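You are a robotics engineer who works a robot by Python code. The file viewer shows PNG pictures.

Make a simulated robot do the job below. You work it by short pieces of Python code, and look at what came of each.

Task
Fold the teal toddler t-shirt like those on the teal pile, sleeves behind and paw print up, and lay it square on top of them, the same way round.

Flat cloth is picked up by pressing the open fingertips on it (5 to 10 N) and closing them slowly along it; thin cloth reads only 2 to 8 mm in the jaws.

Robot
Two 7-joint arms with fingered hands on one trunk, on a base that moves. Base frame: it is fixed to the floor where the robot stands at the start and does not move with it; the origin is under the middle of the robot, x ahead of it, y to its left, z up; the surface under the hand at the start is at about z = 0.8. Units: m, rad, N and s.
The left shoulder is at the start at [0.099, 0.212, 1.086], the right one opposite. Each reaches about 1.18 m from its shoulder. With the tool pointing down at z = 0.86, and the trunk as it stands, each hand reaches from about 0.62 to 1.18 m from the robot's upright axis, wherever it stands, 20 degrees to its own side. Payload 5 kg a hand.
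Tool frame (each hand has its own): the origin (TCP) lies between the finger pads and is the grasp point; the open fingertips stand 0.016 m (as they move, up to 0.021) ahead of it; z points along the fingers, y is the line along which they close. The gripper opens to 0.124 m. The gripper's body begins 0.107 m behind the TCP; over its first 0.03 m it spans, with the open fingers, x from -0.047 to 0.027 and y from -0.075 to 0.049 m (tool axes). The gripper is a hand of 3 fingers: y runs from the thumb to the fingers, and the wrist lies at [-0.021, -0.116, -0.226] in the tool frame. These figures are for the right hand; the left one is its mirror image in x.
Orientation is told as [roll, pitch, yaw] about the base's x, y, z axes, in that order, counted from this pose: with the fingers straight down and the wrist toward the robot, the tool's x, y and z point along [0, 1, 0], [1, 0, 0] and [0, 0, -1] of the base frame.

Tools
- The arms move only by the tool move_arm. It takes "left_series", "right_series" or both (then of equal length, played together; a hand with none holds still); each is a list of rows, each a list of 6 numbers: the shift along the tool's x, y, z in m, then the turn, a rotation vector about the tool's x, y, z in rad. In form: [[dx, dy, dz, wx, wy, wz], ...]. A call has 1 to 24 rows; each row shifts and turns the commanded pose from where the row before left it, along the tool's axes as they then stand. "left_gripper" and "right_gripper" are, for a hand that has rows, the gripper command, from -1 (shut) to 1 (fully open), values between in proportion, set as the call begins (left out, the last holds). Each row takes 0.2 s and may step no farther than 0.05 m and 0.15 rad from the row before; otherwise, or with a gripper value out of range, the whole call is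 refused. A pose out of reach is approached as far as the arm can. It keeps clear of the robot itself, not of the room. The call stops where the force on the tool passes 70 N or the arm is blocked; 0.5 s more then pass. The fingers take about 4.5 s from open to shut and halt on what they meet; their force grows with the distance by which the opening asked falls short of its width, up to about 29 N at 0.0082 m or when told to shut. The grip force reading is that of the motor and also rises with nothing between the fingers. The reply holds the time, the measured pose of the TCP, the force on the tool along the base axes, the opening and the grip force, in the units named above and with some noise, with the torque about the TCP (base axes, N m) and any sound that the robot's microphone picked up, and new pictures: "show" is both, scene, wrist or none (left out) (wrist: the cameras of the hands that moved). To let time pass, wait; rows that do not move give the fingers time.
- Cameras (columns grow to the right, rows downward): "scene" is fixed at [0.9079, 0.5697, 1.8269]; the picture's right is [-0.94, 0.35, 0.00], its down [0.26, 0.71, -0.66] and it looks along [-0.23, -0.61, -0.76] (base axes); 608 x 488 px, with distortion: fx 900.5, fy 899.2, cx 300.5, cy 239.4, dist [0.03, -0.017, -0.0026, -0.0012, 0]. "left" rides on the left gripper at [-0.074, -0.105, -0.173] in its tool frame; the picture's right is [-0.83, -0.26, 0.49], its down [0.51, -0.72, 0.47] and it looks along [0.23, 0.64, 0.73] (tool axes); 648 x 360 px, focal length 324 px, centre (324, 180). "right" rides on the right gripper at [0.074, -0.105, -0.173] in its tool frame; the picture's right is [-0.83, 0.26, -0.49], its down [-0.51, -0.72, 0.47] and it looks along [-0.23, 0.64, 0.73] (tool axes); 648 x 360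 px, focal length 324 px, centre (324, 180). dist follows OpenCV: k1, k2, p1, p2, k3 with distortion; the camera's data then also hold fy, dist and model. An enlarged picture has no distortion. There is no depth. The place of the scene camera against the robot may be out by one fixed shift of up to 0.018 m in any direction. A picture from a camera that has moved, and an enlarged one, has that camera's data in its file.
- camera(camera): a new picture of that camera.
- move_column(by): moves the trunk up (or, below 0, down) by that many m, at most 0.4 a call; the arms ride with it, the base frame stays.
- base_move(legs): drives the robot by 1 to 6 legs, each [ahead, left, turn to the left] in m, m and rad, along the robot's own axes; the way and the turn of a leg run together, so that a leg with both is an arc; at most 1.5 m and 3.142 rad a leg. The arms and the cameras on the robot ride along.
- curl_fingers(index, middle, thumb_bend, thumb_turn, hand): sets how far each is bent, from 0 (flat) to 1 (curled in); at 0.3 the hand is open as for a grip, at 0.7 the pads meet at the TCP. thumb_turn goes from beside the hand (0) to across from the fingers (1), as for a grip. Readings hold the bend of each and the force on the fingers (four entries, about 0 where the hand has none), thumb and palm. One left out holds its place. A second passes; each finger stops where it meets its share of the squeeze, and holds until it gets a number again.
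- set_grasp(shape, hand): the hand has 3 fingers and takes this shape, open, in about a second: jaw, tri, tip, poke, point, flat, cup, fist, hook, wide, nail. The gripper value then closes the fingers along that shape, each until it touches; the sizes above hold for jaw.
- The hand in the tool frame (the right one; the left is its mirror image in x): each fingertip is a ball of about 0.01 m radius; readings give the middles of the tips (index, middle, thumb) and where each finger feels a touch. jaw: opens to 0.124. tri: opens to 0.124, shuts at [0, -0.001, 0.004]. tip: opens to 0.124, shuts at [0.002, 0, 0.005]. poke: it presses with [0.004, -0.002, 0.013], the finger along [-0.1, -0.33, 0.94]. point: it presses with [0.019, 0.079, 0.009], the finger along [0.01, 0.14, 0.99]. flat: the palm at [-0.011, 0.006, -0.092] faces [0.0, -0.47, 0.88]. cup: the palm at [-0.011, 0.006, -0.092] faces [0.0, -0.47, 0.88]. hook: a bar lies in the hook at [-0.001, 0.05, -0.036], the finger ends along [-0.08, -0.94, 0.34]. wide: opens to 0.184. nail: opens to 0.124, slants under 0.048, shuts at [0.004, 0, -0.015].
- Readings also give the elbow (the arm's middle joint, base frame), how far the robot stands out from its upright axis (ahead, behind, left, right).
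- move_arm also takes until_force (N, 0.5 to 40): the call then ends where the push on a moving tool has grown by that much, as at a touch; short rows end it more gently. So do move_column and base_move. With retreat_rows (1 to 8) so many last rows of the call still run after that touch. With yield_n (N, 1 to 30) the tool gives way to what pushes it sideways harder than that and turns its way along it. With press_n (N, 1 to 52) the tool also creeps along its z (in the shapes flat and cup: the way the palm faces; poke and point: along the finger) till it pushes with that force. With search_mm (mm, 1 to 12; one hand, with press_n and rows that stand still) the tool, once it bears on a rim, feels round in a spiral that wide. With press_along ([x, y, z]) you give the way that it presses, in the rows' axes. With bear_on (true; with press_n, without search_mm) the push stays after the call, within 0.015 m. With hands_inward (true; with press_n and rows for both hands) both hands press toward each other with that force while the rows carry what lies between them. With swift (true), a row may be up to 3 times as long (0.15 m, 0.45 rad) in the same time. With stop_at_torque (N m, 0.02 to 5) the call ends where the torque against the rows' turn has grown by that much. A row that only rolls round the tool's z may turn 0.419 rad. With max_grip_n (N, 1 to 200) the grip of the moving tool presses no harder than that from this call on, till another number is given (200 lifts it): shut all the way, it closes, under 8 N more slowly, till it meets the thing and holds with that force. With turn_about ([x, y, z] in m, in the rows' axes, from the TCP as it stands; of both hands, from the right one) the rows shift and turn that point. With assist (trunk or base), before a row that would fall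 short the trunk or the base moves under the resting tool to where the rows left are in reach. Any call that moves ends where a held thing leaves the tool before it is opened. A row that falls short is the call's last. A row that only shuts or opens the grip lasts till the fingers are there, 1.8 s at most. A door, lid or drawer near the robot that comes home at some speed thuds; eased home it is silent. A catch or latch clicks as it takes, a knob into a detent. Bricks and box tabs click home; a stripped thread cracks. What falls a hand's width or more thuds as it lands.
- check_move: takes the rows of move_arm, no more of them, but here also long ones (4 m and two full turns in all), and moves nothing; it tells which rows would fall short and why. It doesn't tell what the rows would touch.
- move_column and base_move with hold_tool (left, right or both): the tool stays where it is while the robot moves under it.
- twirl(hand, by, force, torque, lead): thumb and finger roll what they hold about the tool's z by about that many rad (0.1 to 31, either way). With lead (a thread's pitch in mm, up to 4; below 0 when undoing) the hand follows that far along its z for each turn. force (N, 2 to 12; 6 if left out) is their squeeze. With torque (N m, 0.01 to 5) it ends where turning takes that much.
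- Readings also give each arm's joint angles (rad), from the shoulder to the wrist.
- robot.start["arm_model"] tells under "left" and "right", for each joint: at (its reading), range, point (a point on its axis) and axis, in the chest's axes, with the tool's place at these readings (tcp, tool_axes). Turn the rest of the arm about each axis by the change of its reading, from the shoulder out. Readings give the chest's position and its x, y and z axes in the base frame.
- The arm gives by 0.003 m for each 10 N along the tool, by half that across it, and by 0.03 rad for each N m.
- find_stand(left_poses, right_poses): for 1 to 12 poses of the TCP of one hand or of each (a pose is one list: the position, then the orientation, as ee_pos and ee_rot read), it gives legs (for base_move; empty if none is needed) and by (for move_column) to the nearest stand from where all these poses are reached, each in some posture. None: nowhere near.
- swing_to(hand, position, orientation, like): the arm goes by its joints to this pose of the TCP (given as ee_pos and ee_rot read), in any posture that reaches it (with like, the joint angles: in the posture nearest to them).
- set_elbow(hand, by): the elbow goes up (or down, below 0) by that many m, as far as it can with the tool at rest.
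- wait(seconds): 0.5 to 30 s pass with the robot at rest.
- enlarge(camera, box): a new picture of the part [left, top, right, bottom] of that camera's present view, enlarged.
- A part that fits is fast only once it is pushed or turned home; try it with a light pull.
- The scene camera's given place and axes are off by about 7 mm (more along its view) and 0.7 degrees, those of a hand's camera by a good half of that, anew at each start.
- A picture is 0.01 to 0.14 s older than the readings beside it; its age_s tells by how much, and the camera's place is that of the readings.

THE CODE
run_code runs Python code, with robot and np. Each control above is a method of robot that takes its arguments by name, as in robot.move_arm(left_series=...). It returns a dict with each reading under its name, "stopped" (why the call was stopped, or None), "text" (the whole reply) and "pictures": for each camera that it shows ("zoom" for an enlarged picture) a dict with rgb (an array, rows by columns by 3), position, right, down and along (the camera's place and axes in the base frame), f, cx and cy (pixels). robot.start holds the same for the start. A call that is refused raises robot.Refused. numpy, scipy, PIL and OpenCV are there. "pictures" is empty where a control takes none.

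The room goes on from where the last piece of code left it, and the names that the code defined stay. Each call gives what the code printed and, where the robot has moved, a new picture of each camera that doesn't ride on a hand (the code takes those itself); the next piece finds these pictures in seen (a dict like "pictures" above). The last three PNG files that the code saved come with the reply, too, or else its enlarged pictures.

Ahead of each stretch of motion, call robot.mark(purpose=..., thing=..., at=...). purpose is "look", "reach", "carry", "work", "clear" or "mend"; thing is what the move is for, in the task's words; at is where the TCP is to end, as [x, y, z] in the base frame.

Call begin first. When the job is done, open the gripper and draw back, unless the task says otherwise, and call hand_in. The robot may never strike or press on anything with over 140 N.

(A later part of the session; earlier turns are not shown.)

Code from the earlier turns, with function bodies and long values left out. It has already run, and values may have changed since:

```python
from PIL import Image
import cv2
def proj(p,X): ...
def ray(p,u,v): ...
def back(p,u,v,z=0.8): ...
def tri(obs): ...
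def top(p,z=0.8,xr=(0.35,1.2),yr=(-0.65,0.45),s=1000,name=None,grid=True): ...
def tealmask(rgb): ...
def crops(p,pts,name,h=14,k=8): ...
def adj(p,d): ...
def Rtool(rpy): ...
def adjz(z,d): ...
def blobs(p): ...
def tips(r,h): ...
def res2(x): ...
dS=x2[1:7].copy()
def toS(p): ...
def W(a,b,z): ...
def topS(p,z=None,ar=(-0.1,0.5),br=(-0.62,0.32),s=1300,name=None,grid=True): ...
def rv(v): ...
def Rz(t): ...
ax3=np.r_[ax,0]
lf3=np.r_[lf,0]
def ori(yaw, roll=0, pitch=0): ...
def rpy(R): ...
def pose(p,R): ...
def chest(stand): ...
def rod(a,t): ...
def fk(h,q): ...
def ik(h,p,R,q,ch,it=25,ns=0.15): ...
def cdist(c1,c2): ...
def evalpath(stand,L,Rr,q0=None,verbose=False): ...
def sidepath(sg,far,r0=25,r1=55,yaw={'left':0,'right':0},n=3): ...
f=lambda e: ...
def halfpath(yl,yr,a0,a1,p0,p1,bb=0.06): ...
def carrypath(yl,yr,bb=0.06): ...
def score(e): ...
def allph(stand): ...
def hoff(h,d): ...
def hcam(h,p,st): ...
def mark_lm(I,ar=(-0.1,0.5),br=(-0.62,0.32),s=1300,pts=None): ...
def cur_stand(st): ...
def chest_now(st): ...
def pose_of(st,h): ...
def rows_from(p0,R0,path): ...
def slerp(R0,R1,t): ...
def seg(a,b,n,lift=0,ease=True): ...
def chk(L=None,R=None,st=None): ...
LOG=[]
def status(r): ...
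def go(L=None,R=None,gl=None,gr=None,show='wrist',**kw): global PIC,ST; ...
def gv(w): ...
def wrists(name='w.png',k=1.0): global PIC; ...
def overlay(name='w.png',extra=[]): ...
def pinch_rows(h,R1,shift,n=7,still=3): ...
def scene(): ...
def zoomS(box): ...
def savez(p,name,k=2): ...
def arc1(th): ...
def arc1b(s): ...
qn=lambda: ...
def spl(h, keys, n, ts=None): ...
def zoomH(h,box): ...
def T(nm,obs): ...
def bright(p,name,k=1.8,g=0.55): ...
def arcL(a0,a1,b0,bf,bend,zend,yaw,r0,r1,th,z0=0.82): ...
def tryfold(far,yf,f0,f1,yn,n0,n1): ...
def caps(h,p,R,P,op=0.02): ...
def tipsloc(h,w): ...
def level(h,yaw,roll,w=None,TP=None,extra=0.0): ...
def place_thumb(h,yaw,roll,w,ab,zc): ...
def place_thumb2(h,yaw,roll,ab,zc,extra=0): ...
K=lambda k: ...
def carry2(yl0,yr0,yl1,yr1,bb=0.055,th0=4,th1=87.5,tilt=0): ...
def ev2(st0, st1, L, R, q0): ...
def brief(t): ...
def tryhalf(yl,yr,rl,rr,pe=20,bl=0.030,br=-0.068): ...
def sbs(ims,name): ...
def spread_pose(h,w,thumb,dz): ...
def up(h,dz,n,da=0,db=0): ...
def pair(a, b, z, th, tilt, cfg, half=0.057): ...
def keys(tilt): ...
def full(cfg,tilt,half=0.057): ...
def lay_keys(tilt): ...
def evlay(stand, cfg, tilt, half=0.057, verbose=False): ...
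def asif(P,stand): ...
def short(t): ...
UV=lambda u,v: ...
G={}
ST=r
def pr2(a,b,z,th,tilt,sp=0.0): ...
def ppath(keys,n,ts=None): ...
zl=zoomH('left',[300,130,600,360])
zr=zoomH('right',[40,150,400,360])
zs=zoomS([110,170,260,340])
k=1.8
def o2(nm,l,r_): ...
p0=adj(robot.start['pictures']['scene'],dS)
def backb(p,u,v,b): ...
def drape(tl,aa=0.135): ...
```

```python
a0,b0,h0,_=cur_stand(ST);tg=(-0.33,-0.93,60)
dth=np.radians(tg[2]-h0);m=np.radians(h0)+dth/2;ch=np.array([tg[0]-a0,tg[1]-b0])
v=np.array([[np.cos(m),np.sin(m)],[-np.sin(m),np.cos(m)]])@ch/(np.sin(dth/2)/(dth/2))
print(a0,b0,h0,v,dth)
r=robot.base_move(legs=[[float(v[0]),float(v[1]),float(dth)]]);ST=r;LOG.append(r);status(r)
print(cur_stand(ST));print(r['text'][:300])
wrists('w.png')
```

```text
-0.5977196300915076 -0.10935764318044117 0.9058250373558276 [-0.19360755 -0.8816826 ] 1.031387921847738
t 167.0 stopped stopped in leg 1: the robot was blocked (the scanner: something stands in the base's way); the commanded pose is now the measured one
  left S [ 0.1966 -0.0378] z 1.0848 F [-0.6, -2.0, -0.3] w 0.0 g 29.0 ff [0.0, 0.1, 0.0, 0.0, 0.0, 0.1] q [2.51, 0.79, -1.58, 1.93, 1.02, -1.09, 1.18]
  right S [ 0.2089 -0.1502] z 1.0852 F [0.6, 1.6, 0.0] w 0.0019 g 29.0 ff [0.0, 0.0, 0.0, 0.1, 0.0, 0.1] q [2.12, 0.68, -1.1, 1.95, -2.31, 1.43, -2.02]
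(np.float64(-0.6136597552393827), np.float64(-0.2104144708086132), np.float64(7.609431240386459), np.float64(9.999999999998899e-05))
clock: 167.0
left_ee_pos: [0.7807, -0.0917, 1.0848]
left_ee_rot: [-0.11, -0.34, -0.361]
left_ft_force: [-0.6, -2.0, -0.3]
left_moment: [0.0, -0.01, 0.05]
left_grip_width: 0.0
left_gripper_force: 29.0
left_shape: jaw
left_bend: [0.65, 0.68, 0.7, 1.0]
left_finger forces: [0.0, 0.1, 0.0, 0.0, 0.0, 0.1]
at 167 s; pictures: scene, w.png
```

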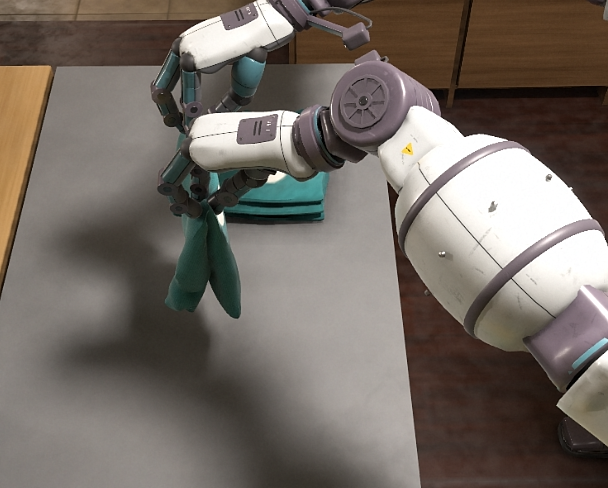

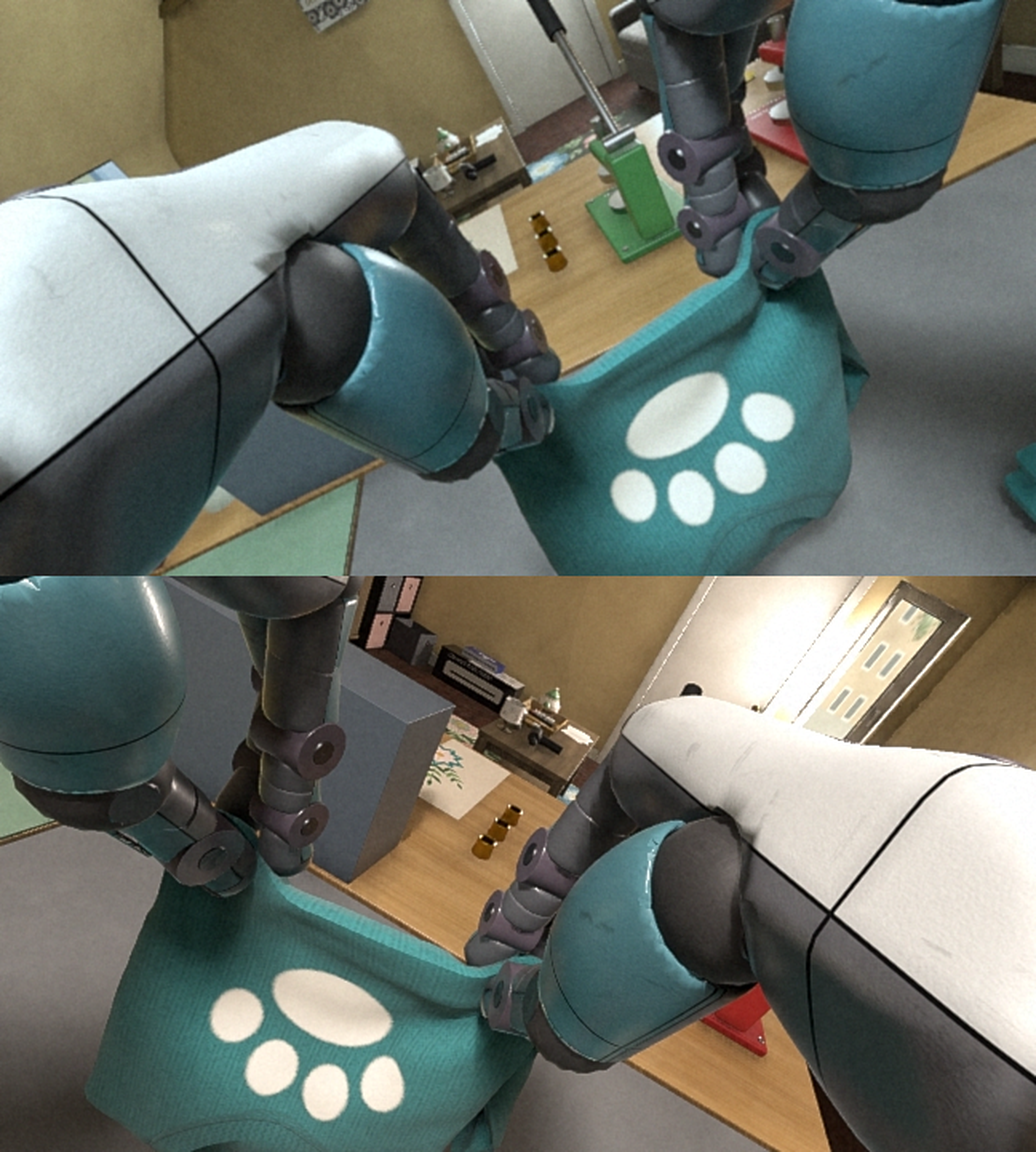

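```python
print(r['text'][300:])
p=scene()
def floorview(p,name):
    im=(255*(p['rgb']/255.)**0.5).astype(np.uint8);im=cv2.resize(im,None,fx=2,fy=2,interpolation=cv2.INTER_CUBIC)
    for a in np.arange(-1.0,0.01,0.1):
        for b in np.arange(-1.5,0.3,0.1):
            u=proj(p,W(a,b,0))*2
            if 0<u[0]<1216 and 0<u[1]<976:
                cv2.circle(im,(int(u[0]),int(u[1])),2,(255,255,0),-1)
                if round(a*10)%2==0 and round(b*10)%2==0: cv2.putText(im,f'{a:.1f},{b:.1f}',(int(u[0])+3,int(u[1])),0,0.35,(255,255,0),1)
    Image.fromarray(im).save(name)
floorview(p,'s.png');floorview(p0,'s0.png')
print(toS([0,0]),robot.start.keys())
print([ (i,r_.get('stopped')) for i,r_ in enumerate(LOG) if r_.get('stopped')])
```

```text
left_fingertips: [[-0.0098, 0.0088, 0.0078], [0.0166, 0.0155, 0.003], [0.0005, -0.0086, 0.0034]]
left_joint angles: [2.506, 0.789, -1.58, 1.932, 1.025, -1.094, 1.178]
left_elbow: [0.498, 0.4359, 1.194]
right_ee_pos: [0.7558, -0.202, 1.0852]
right_ee_rot: [0.153, -0.342, -0.148]
right_ft_force: [0.6, 1.6, 0.0]
right_moment: [0.03, 0.05, -0.01]
right_grip_width: 0.0019
right_gripper_force: 29.0
right_shape: jaw
right_bend: [0.68, 0.69, 0.7, 1.0]
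right_finger forces: [0.0, 0.0, 0.0, 0.1, 0.0, 0.1]
right_fingertips: [[0.0099, 0.0073, 0.0054], [-0.015, 0.0148, 0.0017], [-0.0027, -0.0079, 0.0017]]
right_joint angles: [2.124, 0.681, -1.096, 1.948, -2.314, 1.426, -2.018]
right_elbow: [0.3439, -0.5671, 1.0708]
trunk travel left (down, up): [-0.274, 0.289]
robot x, y, heading: [-0.0417, 0.0082, -0.198]
stands out: [0.88, 0.3, 0.6, 0.58]
chest position: [0.0403, -0.0084, 1.0977]
chest axes: [[0.7914, -0.1583, -0.5905], [0.1962, 0.9806, 0.0], [0.579, -0.1159, 0.807]]
stops so far: 1
stopped in leg 1: the robot was blocked (the scanner: something stands in the base's way); the commanded pose is now the measured one
[-0.57155731 -0.20462533] dict_keys(['stopped', 'text', 'clock', 'left_ee_pos', 'left_ee_rot', 'left_ft_force', 'left_moment', 'left_grip_width', 'left_gripper_force', 'left_shape', 'left_bend', 'left_finger forces', 'left_fingertips', 'left_joint angles', 'left_elbow', 'right_ee_pos', 'right_ee_rot', 'right_ft_force', 'right_moment', 'right_grip_width', 'right_gripper_force', 'right_shape', 'right_bend', 'right_finger forces', 'right_fingertips', 'right_joint angles', 'right_elbow', 'trunk travel left (down, up)', 'robot x, y, heading', 'stands out', 'chest position', 'chest axes', 'pictures', 'arm_model'])
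[(53, "stopped in leg 1: the robot was blocked (the scanner: something stands in the base's way); the commanded pose is now the measured one")]
at 167 s; pictures: s.png, s0.png
```

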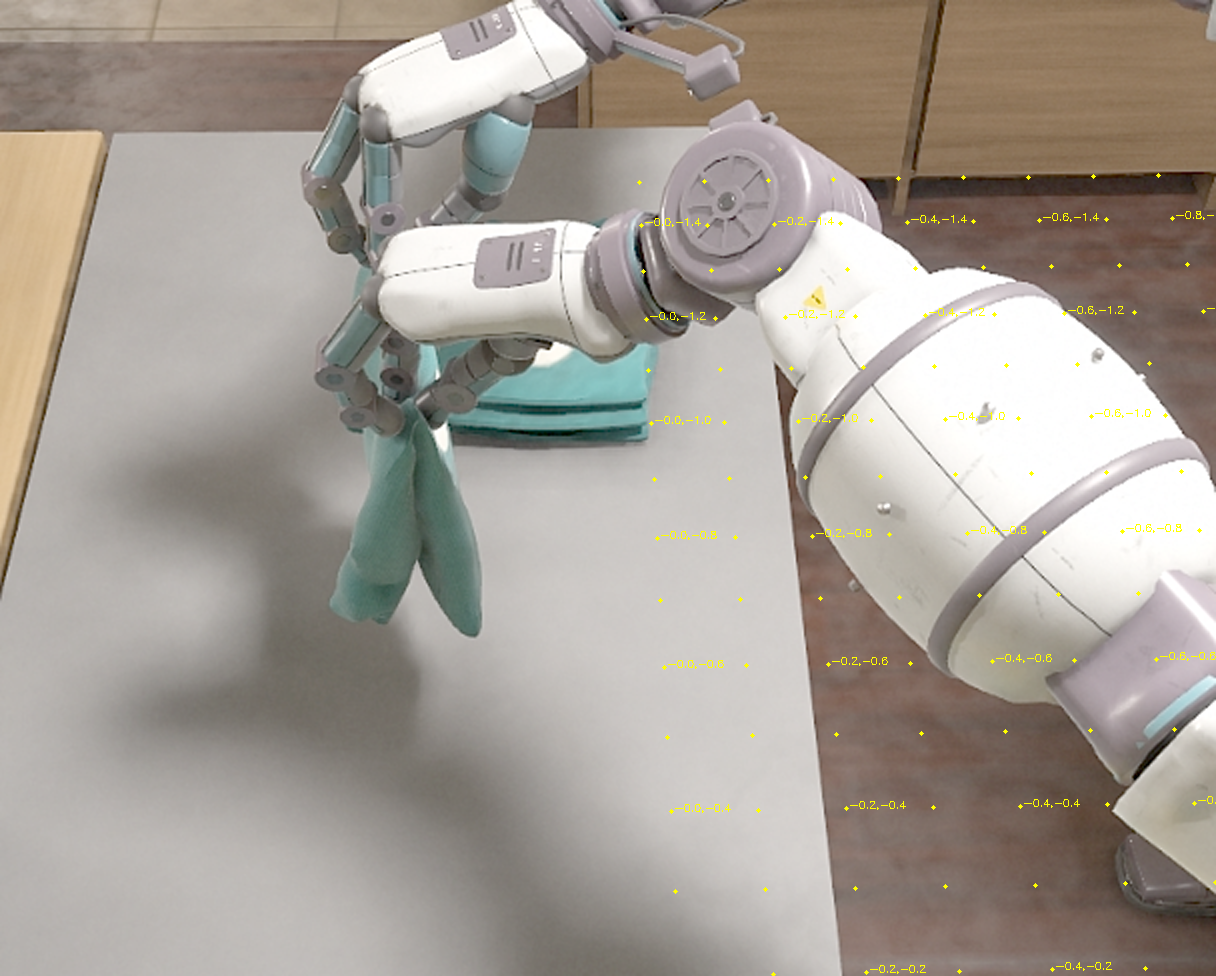

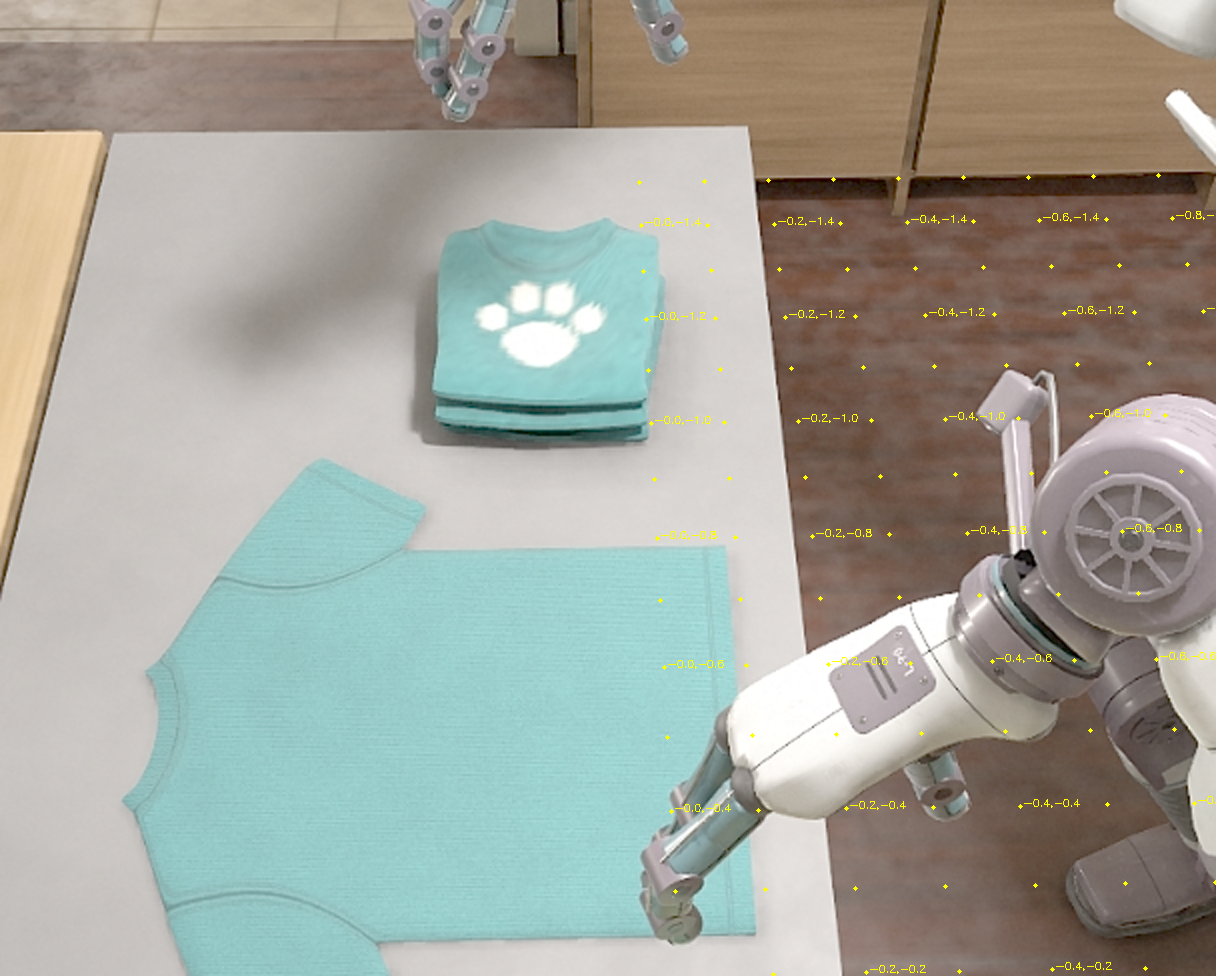

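```python
cands=[]
allp=[(-1,h,p) for h,p in robot.start['pictures'].items()]+[(i,h,p) for i,r_ in enumerate(LOG) for h,p in r_['pictures'].items()]
for nm,v_ in list(globals().items()):
    if isinstance(v_,dict) and 'rgb' in v_ and 'along' in v_: allp.append((nm,'var',v_))
pts=np.array([W(a,b,z) for a in np.arange(-1.3,-0.7,0.1) for b in np.arange(-1.2,0.3,0.1) for z in (0,0.4,0.8)])
for i,h,p in allp:
    uv=proj(p,pts);H_,W_=p['rgb'].shape[:2]
    n=((uv[:,0]>0)&(uv[:,0]<W_)&(uv[:,1]>0)&(uv[:,1]<H_)).sum()
    al=np.array(p['along']);hd=np.degrees(np.arctan2(al@lf3,al@ax3))
    if n>0 or abs(hd)>70: print(i,h,n,round(hd),round(np.degrees(np.arcsin(al[2]))))
print([(i,r_['robot x, y, heading']) for i,r_ in enumerate(LOG) if i==0 or r_['robot x, y, heading']!=LOG[i-1]['robot x, y, heading']])
```

```text
-1 scene 9 -91 -49
53 scene 9 -91 -49
p var 7 -91 -50
P0_scene var 9 -91 -49
Z1 var 0 -91 -49
S0 var 7 -91 -50
Z1a var 0 -91 -50
ZA var 0 -91 -49
ZB var 0 -91 -49
Z var 0 -91 -50
z var 0 -91 -50
Zb var 0 -91 -50
Z4 var 0 -91 -50
Z5 var 0 -91 -50
Z6 var 0 -91 -50
Z7 var 0 -91 -50
zs var 0 -91 -50
p0 var 7 -91 -50
[(0, [0.0062, 0.0987, -0.315]), (1, [0.0063, 0.0986, -0.315]), (3, [0.0062, 0.0987, -0.315]), (4, [0.0063, 0.0986, -0.315]), (5, [0.0062, 0.0987, -0.315]), (6, [0.0063, 0.0987, -0.315]), (8, [0.0063, 0.0986, -0.315]), (9, [0.0063, 0.0987, -0.315]), (10, [0.0063, 0.0986, -0.315]), (12, [0.0062, 0.0987, -0.315]), (13, [0.0063, 0.0986, -0.315]), (14, [0.0062, 0.0987, -0.315]), (15, [0.0063, 0.0986, -0.315]), (16, [0.0062, 0.0987, -0.315]), (17, [0.0063, 0.0987, -0.315]), (18, [0.0062, 0.0986, -0.315]), (19, [0.0063, 0.0987, -0.315]), (20, [0.0063, 0.0986, -0.315]), (25, [0.0063, 0.0987, -0.315]), (26, [0.0063, 0.0986, -0.315]), (27, [0.0063, 0.0987, -0.315]), (28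, [0.0063, 0.0986, -0.315]), (31, [0.0063, 0.0987, -0.315]), (32, [0.0062, 0.0986, -0.315]), (34, [0.0063, 0.0986, -0.315]), (36, [0.0063, 0.0987, -0.315]), (37, [0.0063, 0.0986, -0.315]), (39, [0.0062, 0.0986, -0.315]), (40, [0.0062, 0.0987, -0.315]), (42, [0.0063, 0.0986, -0.315]), (47, [0.0063, 0.0987, -0.315]), (48, [0.0062, 0.0987, -0.315]), (49, [0.0063, 0.0987, -0.315]), (50, [0.0063, 0.0986, -0.315]), (51, [0.0062, 0.0986, -0.315]), (53, [-0.0417, 0.0082, -0.198])]
at 167 s; pictures: none, as the robot has not moved
```

```python
def legs_to(wps):
    a0,b0,h0,_=cur_stand(ST);out=[]
    for a,b,hd in wps:
        dth=np.radians(hd-h0);m=np.radians(h0)+dth/2;ch=np.array([a-a0,b-b0])
        v=np.array([[np.cos(m),np.sin(m)],[-np.sin(m),np.cos(m)]])@ch/np.sinc(dth/2/np.pi)
        out.append([float(v[0]),float(v[1]),float(dth)]);a0,b0,h0=a,b,hd
    return out
lg=legs_to([(-0.43,-0.32,14),(-0.31,-0.94,61)]);print(lg)
robot.mark(purpose='carry',thing='teal toddler t-shirt',at=[float(x) for x in pr2(0.136,-0.259,0.889,87.5,35)['left'][0]])
r=robot.base_move(legs=lg);ST=r;LOG.append(r);status(r)
print(cur_stand(ST),r['stands out'])
wrists('w.png')
```

```text
[[0.1599435568366346, -0.14214570173966323, 0.11153646593034632], [-0.2903008043415611, -0.5810861524230191, 0.8203047484373349]]
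t 174.3 stopped None
  left S [ 0.0303 -0.1794] z 1.0846 F [1.6, -2.1, -0.3] w 0.0 g 29.0 ff [0.0, 0.0, 0.0, 0.1, 0.0, 0.1] q [2.51, 0.79, -1.58, 1.93, 1.02, -1.09, 1.18]
  right S [ 0.1278 -0.2356] z 1.0852 F [-1.4, 1.9, -0.1] w 0.0011 g 29.2 ff [0.0, 0.0, 0.0, 0.0, 0.0, 0.1] q [2.12, 0.68, -1.1, 1.95, -2.31, 1.43, -2.02]
(np.float64(-0.3077846607558618), np.float64(-0.9372740903877291), np.float64(61.18098508511842), np.float64(-0.00019999999999997797)) [0.88, 0.3, 0.6, 0.58]
at 175 s; pictures: scene, w.png
```

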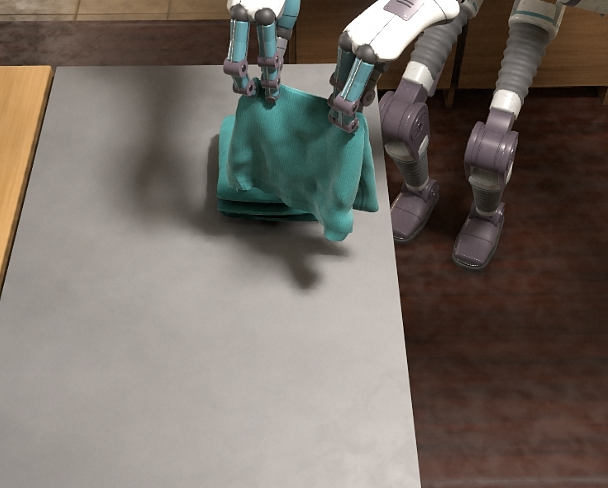

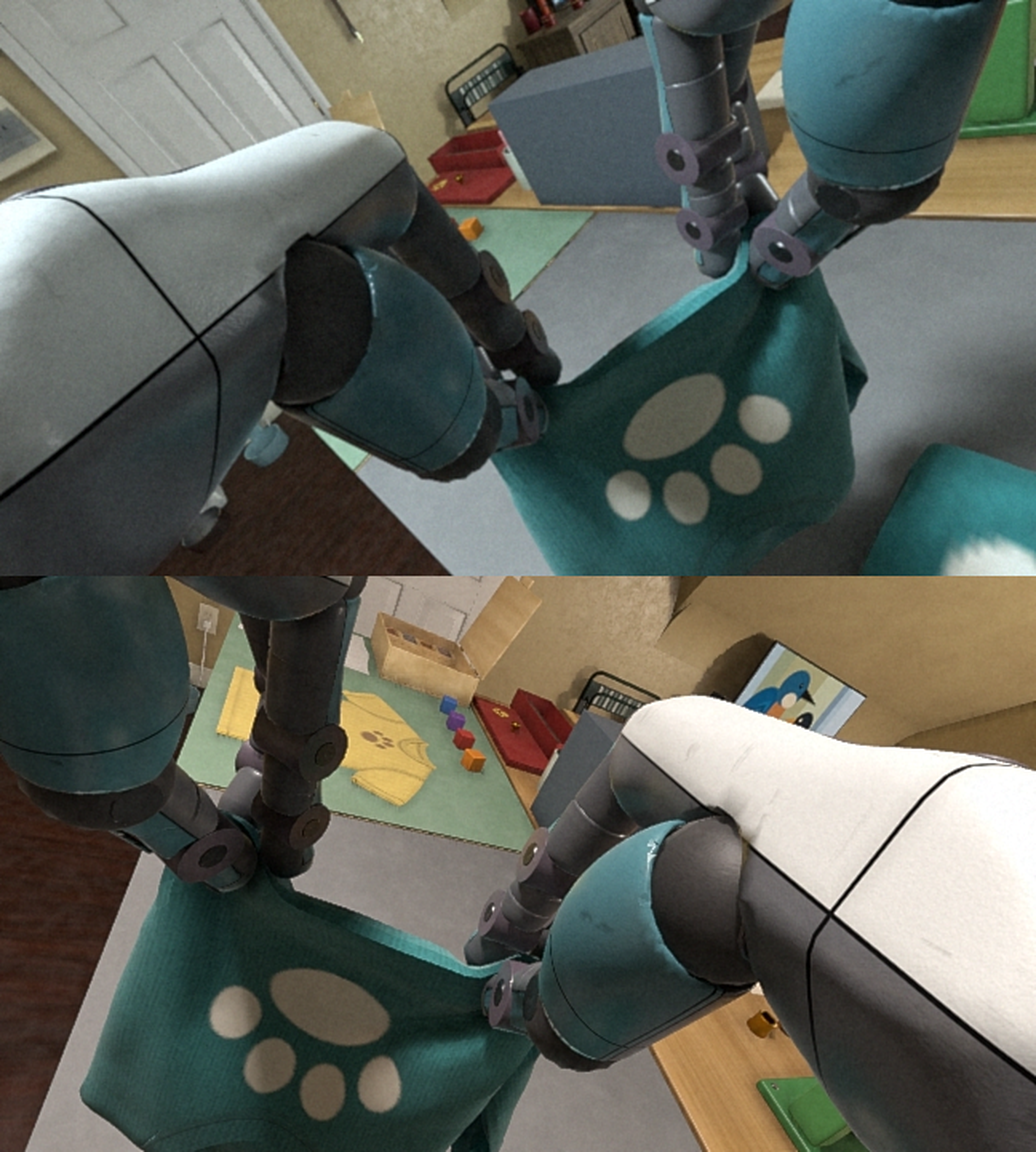

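```python
zs=zoomS([200,50,400,250])
im=cv2.resize((255*(zs['rgb']/255.)**0.7).astype(np.uint8),None,fx=2,fy=2,interpolation=cv2.INTER_CUBIC)
for h in G:
    for t in tips(ST,h):
        u=proj(zs,t)*2+.5;cv2.circle(im,(int(u[0]),int(u[1])),int(2*zs['f']*0.01/((t-zs['position'])@zs['along'])),(255,255,0),1)
Image.fromarray(im).save('z.png')
# pile outline drawn in the left hand camera
PO=[(0.208,-0.257),(0.206,-0.30),(0.209,-0.38),(0.202,-0.427),(0.169,-0.443),(0.077,-0.443),(0.037,-0.42),(0.052,-0.246),(0.13,-0.243)]
pl=hcam('left',robot.camera(camera='left')['pictures']['left'],ST)
I=topS(pl,0.86,(0.0,0.26),(-0.48,-0.21),2400);I0=topS(p0,0.86,(0.0,0.26),(-0.48,-0.21),2400);sbs([I,I0],'t.png')
```

```text
at 175 s; pictures: z.png, t.png
```

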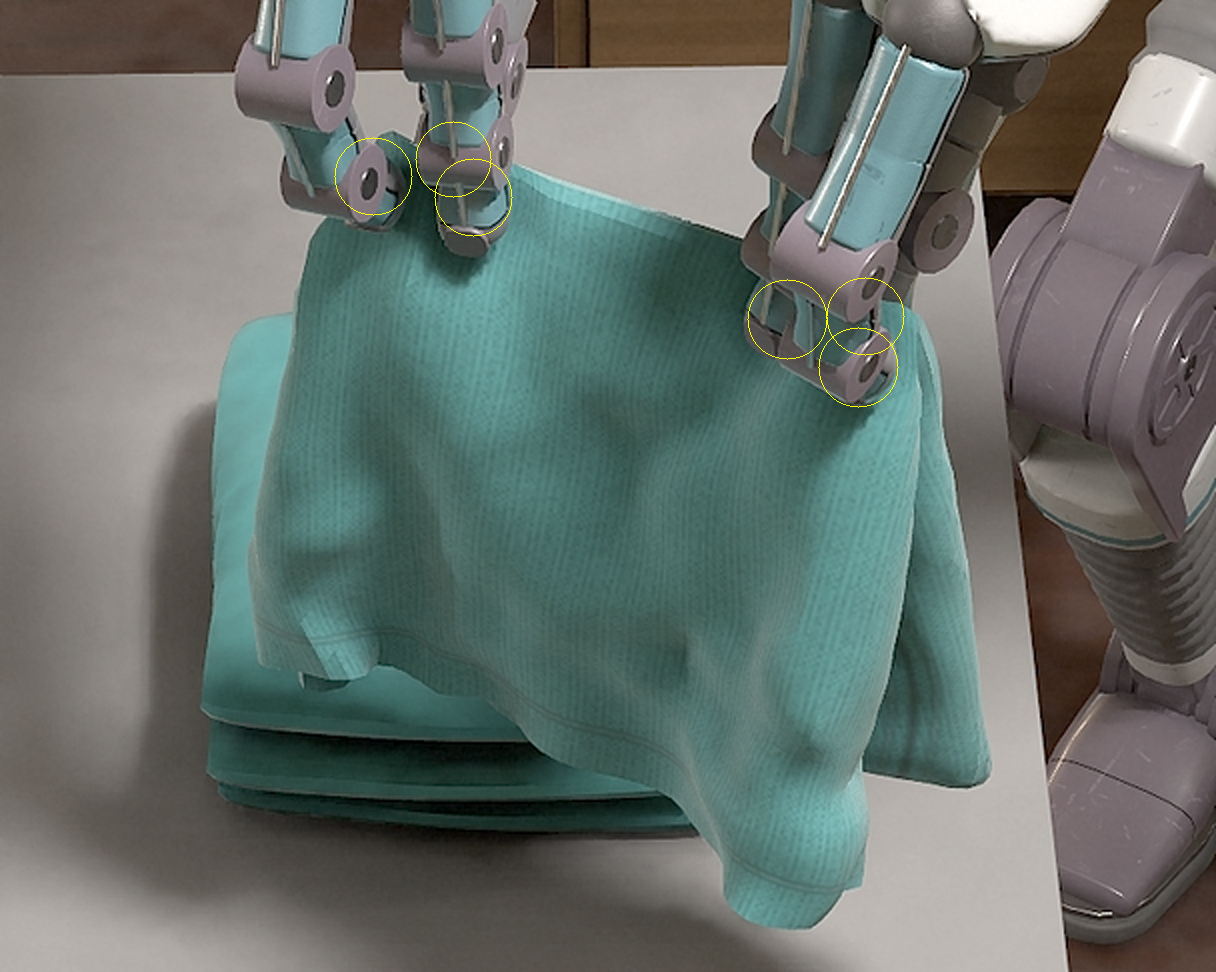

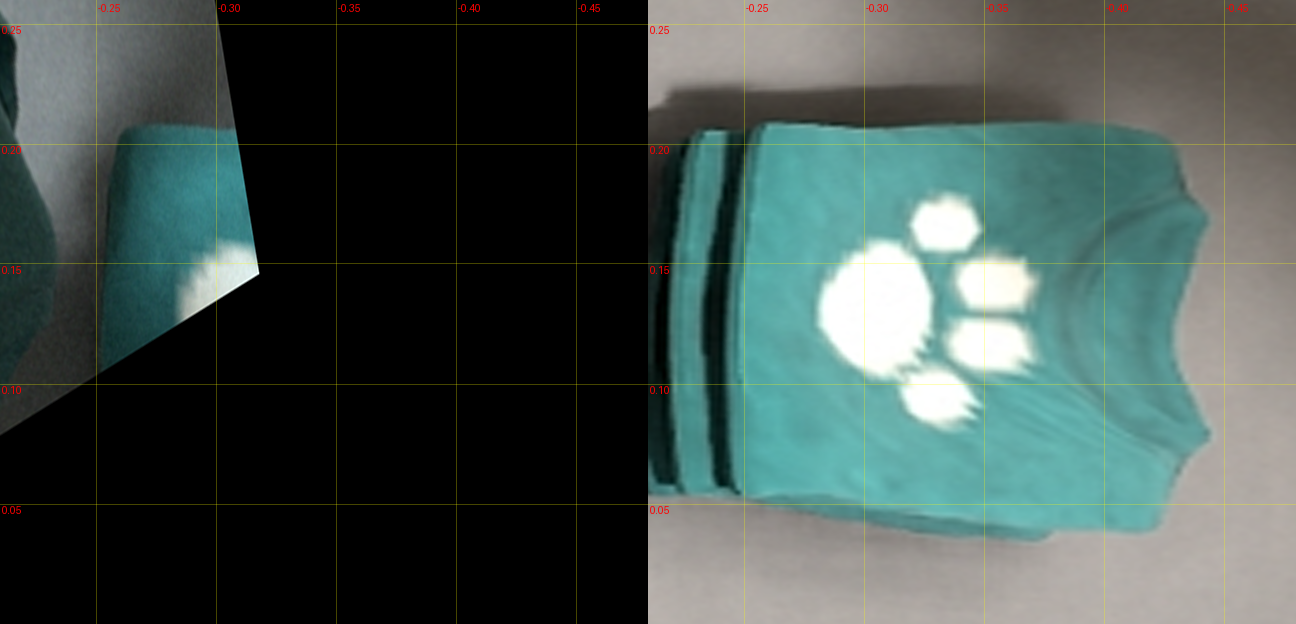

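```python
def curkey(tilt,sp=0.003):
    pl_,pr_=np.array(ST['left_ee_pos']),np.array(ST['right_ee_pos']);c=(pl_+pr_)/2;d=toS(pl_)-toS(pr_)
    return (*toS(c),c[2],np.degrees(np.arctan2(-d[0],d[1])),tilt,sp)
k0=curkey(-10);print(k0)
ks=[k0,(0.105,-0.32,1.088,72,-8,0.003),(0.123,-0.44,1.082,83,-5,0.003),(0.127,-0.497,1.055,87.5,-2,0.003),(0.127,-0.503,1.018,87.5,0,0.003)]
L,Rr=ppath(ks,18,[0,5.5,10.5,14.5,18])
D_=drape(38);L2,R2=ppath([ks[-1]]+D_[2:],6)
print(brief(chk(L+L2,Rr+R2)))
r=go(L,Rr,show=None);KN=ks[-1]
wrists('w.png');zs=zoomS([190,0,400,230]);bright(zs,'z.png',1.8,0.8)
```

```text
(np.float64(0.07905506239925195), np.float64(-0.20750690758949242), np.float64(1.0849), np.float64(60.0298471356245), -10, 0.003)
every row is in reach
t 178.9 stopped None
  left S [ 0.07   -0.5012] z 1.0184 F [3.4, -1.3, -0.5] w 0.0 g 28.9 ff [0.0, 0.1, 0.1, 0.1, 0.0, 0.0] q [2.64, 0.26, -1.59, 2.23, 1.25, -1.81, 2.26]
  right S [ 0.1831 -0.5053] z 1.0184 F [-3.7, 1.5, 0.2] w 0.0011 g 29.1 ff [0.0, 0.1, 0.1, 0.0, 0.0, 0.0] q [1.88, 1.33, -0.89, 2.27, -1.58, 1.1, -2.64]
at 180 s; pictures: scene, w.png, z.png
```

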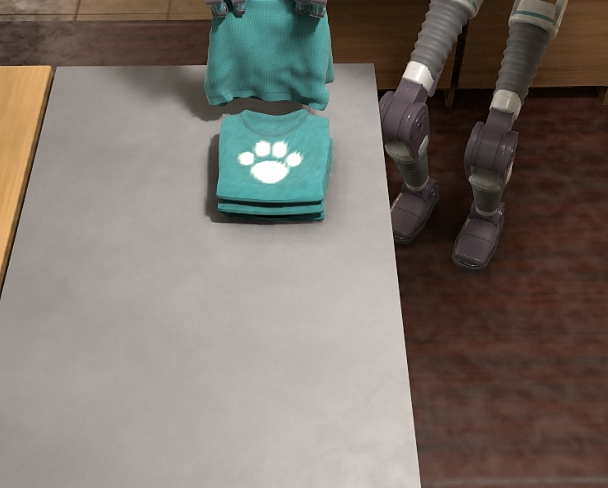

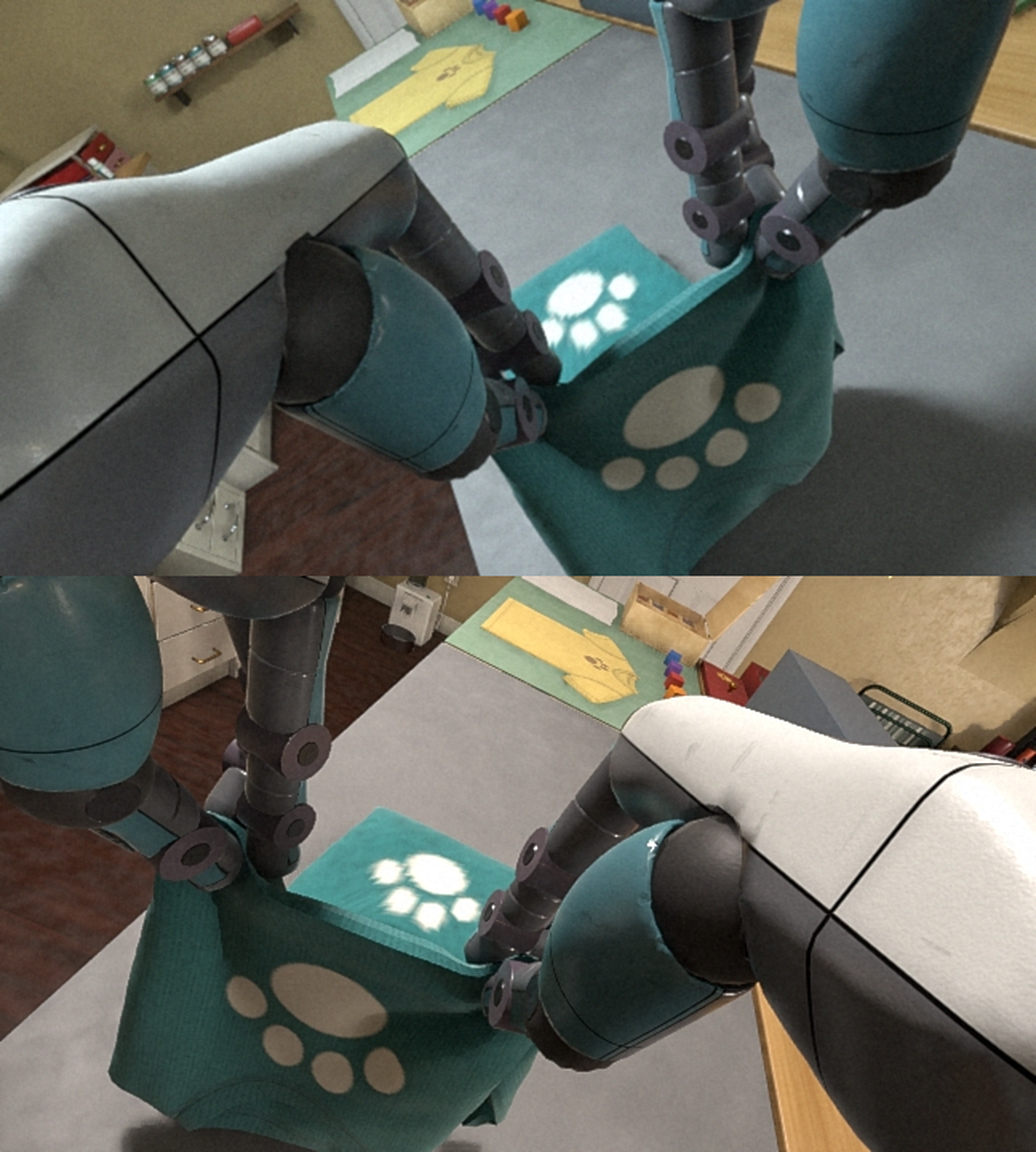

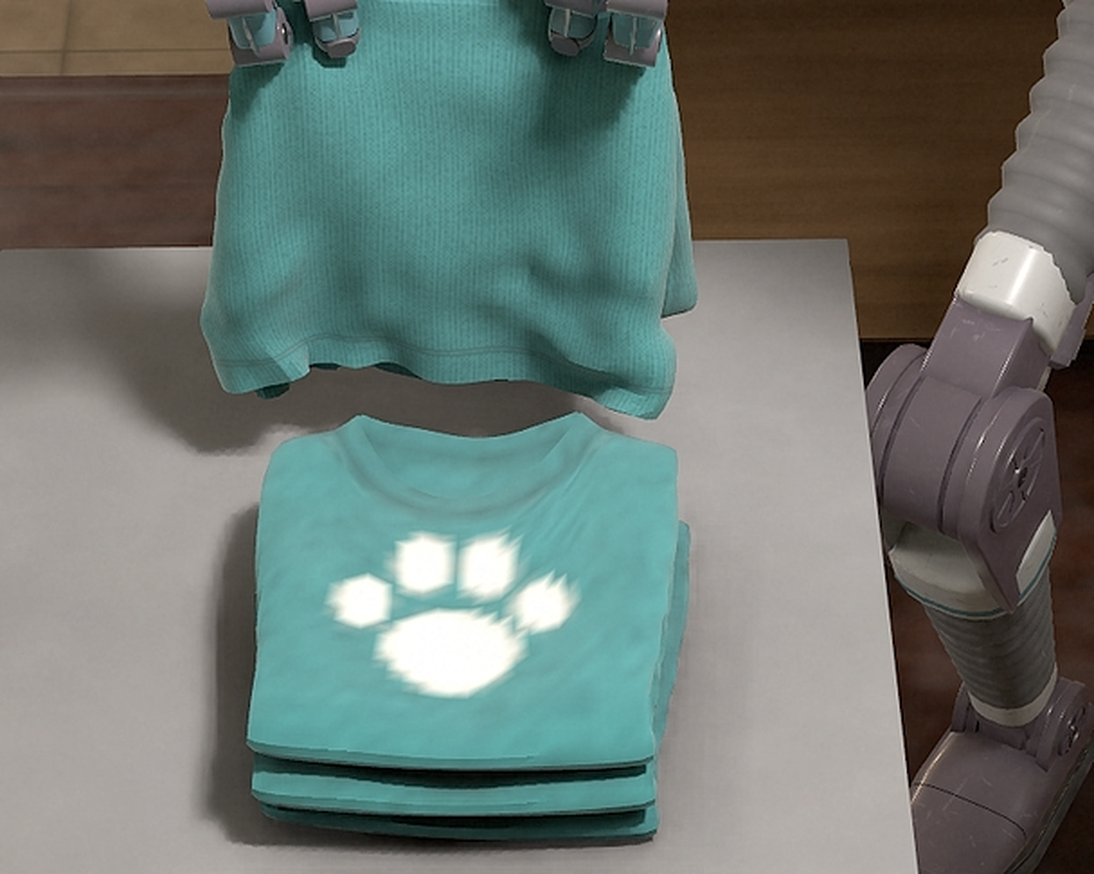

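```python
pl=hcam('left',PIC['left'],ST);pr=hcam('right',PIC['right'],ST)
def blobs(p,thr,box):
    g=p['rgb'].astype(float);m=(g[...,0]>thr).astype(np.uint8);mm=np.zeros_like(m);mm[box[1]:box[3],box[0]:box[2]]=m[box[1]:box[3],box[0]:box[2]]
    n,lab,stt,cen=cv2.connectedComponentsWithStats(mm,connectivity=4);return [(cen[i].round(1).tolist(),int(stt[i,4])) for i in range(1,n) if stt[i,4]>15]
k=1.6
T('pile pad',[(pl,576/k,294/k),(pr,437/k,(874-576)/k),(zs,450/1.8,653/1.8)])
T('pile toe far',[(pl,622/k,286/k),(pr,466/k,(909-576)/k),(zs,361/1.8,599/1.8)])
T('pile toe mid far',[(pl,612/k,317/k),(pr,430/k,(915-576)/k),(zs,424/1.8,564/1.8)])
T('pile fold corner far',[(pl,620/k,226/k),(zs,249/1.8,742/1.8)])
T('pile fold corner near',[(pr,380/k,(808-576)/k),(zs,654/1.8,752/1.8)])
T('pad',[(pl,673/k,407/k),(pr,328/k,(1001-576)/k)])
T('toeR',[(pl,757/k,402/k),(pr,384/k,(1070-576)/k)])
T('toeL',[(pl,623/k,473/k),(pr,246/k,(996-576)/k)])
T('left shoulder',[(pr,112/k,(1078-576)/k),(zs,695/1.8,305/1.8)])
T('hem right',[(pl,843/k,349/k),(pr,493/k,(1125-576)/k),(zs,225/1.8,388/1.8)])
T('hem right 2',[(pl,843/k,349/k),(pr,493/k,(1125-576)/k)])
for nm,(u,v),b in (('hem R side',(203,320),-0.475),('hem L side',(676,385),-0.465),('hem L low',(650,417),-0.46),('hem mid',(460,383),-0.47),('top R',(228,100),-0.5),('top L',(672,60),-0.505)): print(nm,backb(zs,u/1.8,v/1.8,b))
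print([backb(pl,u/k,v/k,-0.52) for u,v in ((830,440),(806,478),(833,300))])
```

```text
pile pad [ 0.132 -0.308] 0.856 [[-1.5, 1.5], [1.6, 0.3], [-1.2, -0.5]]
pile toe far [ 0.166 -0.335] 0.86 [[-1.1, 1.5], [1.5, -0.0], [-0.8, -0.5]]
pile toe mid far [ 0.142 -0.357] 0.858 [[-1.8, 1.8], [1.9, 0.3], [-1.2, -0.7]]
pile fold corner far [ 0.208 -0.262] 0.856 [[-0.5, 0.4], [-1.5, -0.3]]
pile fold corner near [ 0.053 -0.257] 0.853 [[-0.2, -0.1], [-0.5, 0.1]]
pad [ 0.119 -0.525] 0.978 [[0.9, 1.0], [0.5, -1.3]]
toeR [ 0.152 -0.533] 0.958 [[0.8, 0.8], [0.4, -1.1]]
toeL [ 0.086 -0.526] 0.959 [[0.7, 0.8], [0.5, -1.0]]
left shoulder [ 0.023 -0.538] 0.838 [[0.8, 0.2], [0.7, -0.3]]
hem right [ 0.237 -0.483] 0.847 [[-7.0, 9.5], [2.4, -3.9], [-12.5, -5.6]]
hem right 2 [ 0.216 -0.517] 0.918 [[3.1, 2.2], [0.6, -3.7]]
hem R side (array([ 0.233, -0.475]), np.float64(0.886))
hem L side (array([ 0.036, -0.465]), np.float64(0.856))
hem L low (array([ 0.047, -0.46 ]), np.float64(0.843))
hem mid (array([ 0.127, -0.47 ]), np.float64(0.854))
top R (array([ 0.217, -0.5  ]), np.float64(0.978))
top L (array([ 0.039, -0.505]), np.float64(0.991))
[(array([ 0.199, -0.52 ]), np.float64(0.845)), (array([ 0.18, -0.52]), np.float64(0.815)), (array([ 0.205, -0.52 ]), np.float64(0.974))]
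at 180 s; pictures: none, as the robot has not moved
```

```python
k0=curkey(0,0.002);print(k0)
ks=[k0,(0.127,-0.465,1.007,87.5,4,-0.002),(0.129,-0.395,0.982,87.5,14,-0.003),(0.131,-0.335,0.943,87.5,25,-0.003),(0.1325,-0.292,0.909,87.5,34,-0.003),(0.133,-0.272,0.897,87.5,38,-0.003)]
L,Rr=ppath(ks,22,[0,4,10,15.5,19.5,22])
fin=pr2(0.133,-0.256,0.887,87.5,40,-0.003)
for h in G:
    print(h,[(toS(x).round(3),x[2].round(3)) for x in np.array(ST[h+'_fingertips'])@fin[h][1].T+fin[h][0]])
print(brief(chk(L+[fin['left']],Rr+[fin['right']])))
robot.mark(purpose='carry',thing='teal toddler t-shirt',at=[float(x) for x in fin['left'][0]])
r=go(L,Rr,show=None);KN=ks[-1]
wrists('w.png');zs=zoomS([180,60,380,240]);bright(zs,'z.png',1.8,0.8)
```

```text
(np.float64(0.12654576855832425), np.float64(-0.5032677532545544), np.float64(1.0184), np.float64(87.94191543993566), 0, 0.002)
left [(array([ 0.09 , -0.251]), np.float64(0.879)), (array([ 0.066, -0.241]), np.float64(0.873)), (array([ 0.074, -0.261]), np.float64(0.887))]
right [(array([ 0.176, -0.254]), np.float64(0.881)), (array([ 0.201, -0.248]), np.float64(0.876)), (array([ 0.19 , -0.266]), np.float64(0.889))]
every row is in reach
t 185.8 stopped None
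  left S [ 0.0777 -0.2699] z 0.8956 F [1.9, -1.0, -0.1] w 0.0 g 28.7 ff [0.0, 0.0, 0.1, 0.0, 0.1, 0.0] q [2.28, 0.55, -1.57, 1.66, 1.52, -1.4, 1.55]
  right S [ 0.1873 -0.2739] z 0.8957 F [-2.2, 0.9, 0.4] w 0.0008 g 29.2 ff [0.0, 0.0, 0.0, 0.0, 0.0, 0.0] q [2.05, 0.58, -1.21, 1.38, -1.62, 1.62, -2.78]
at 186 s; pictures: scene, w.png, z.png
```

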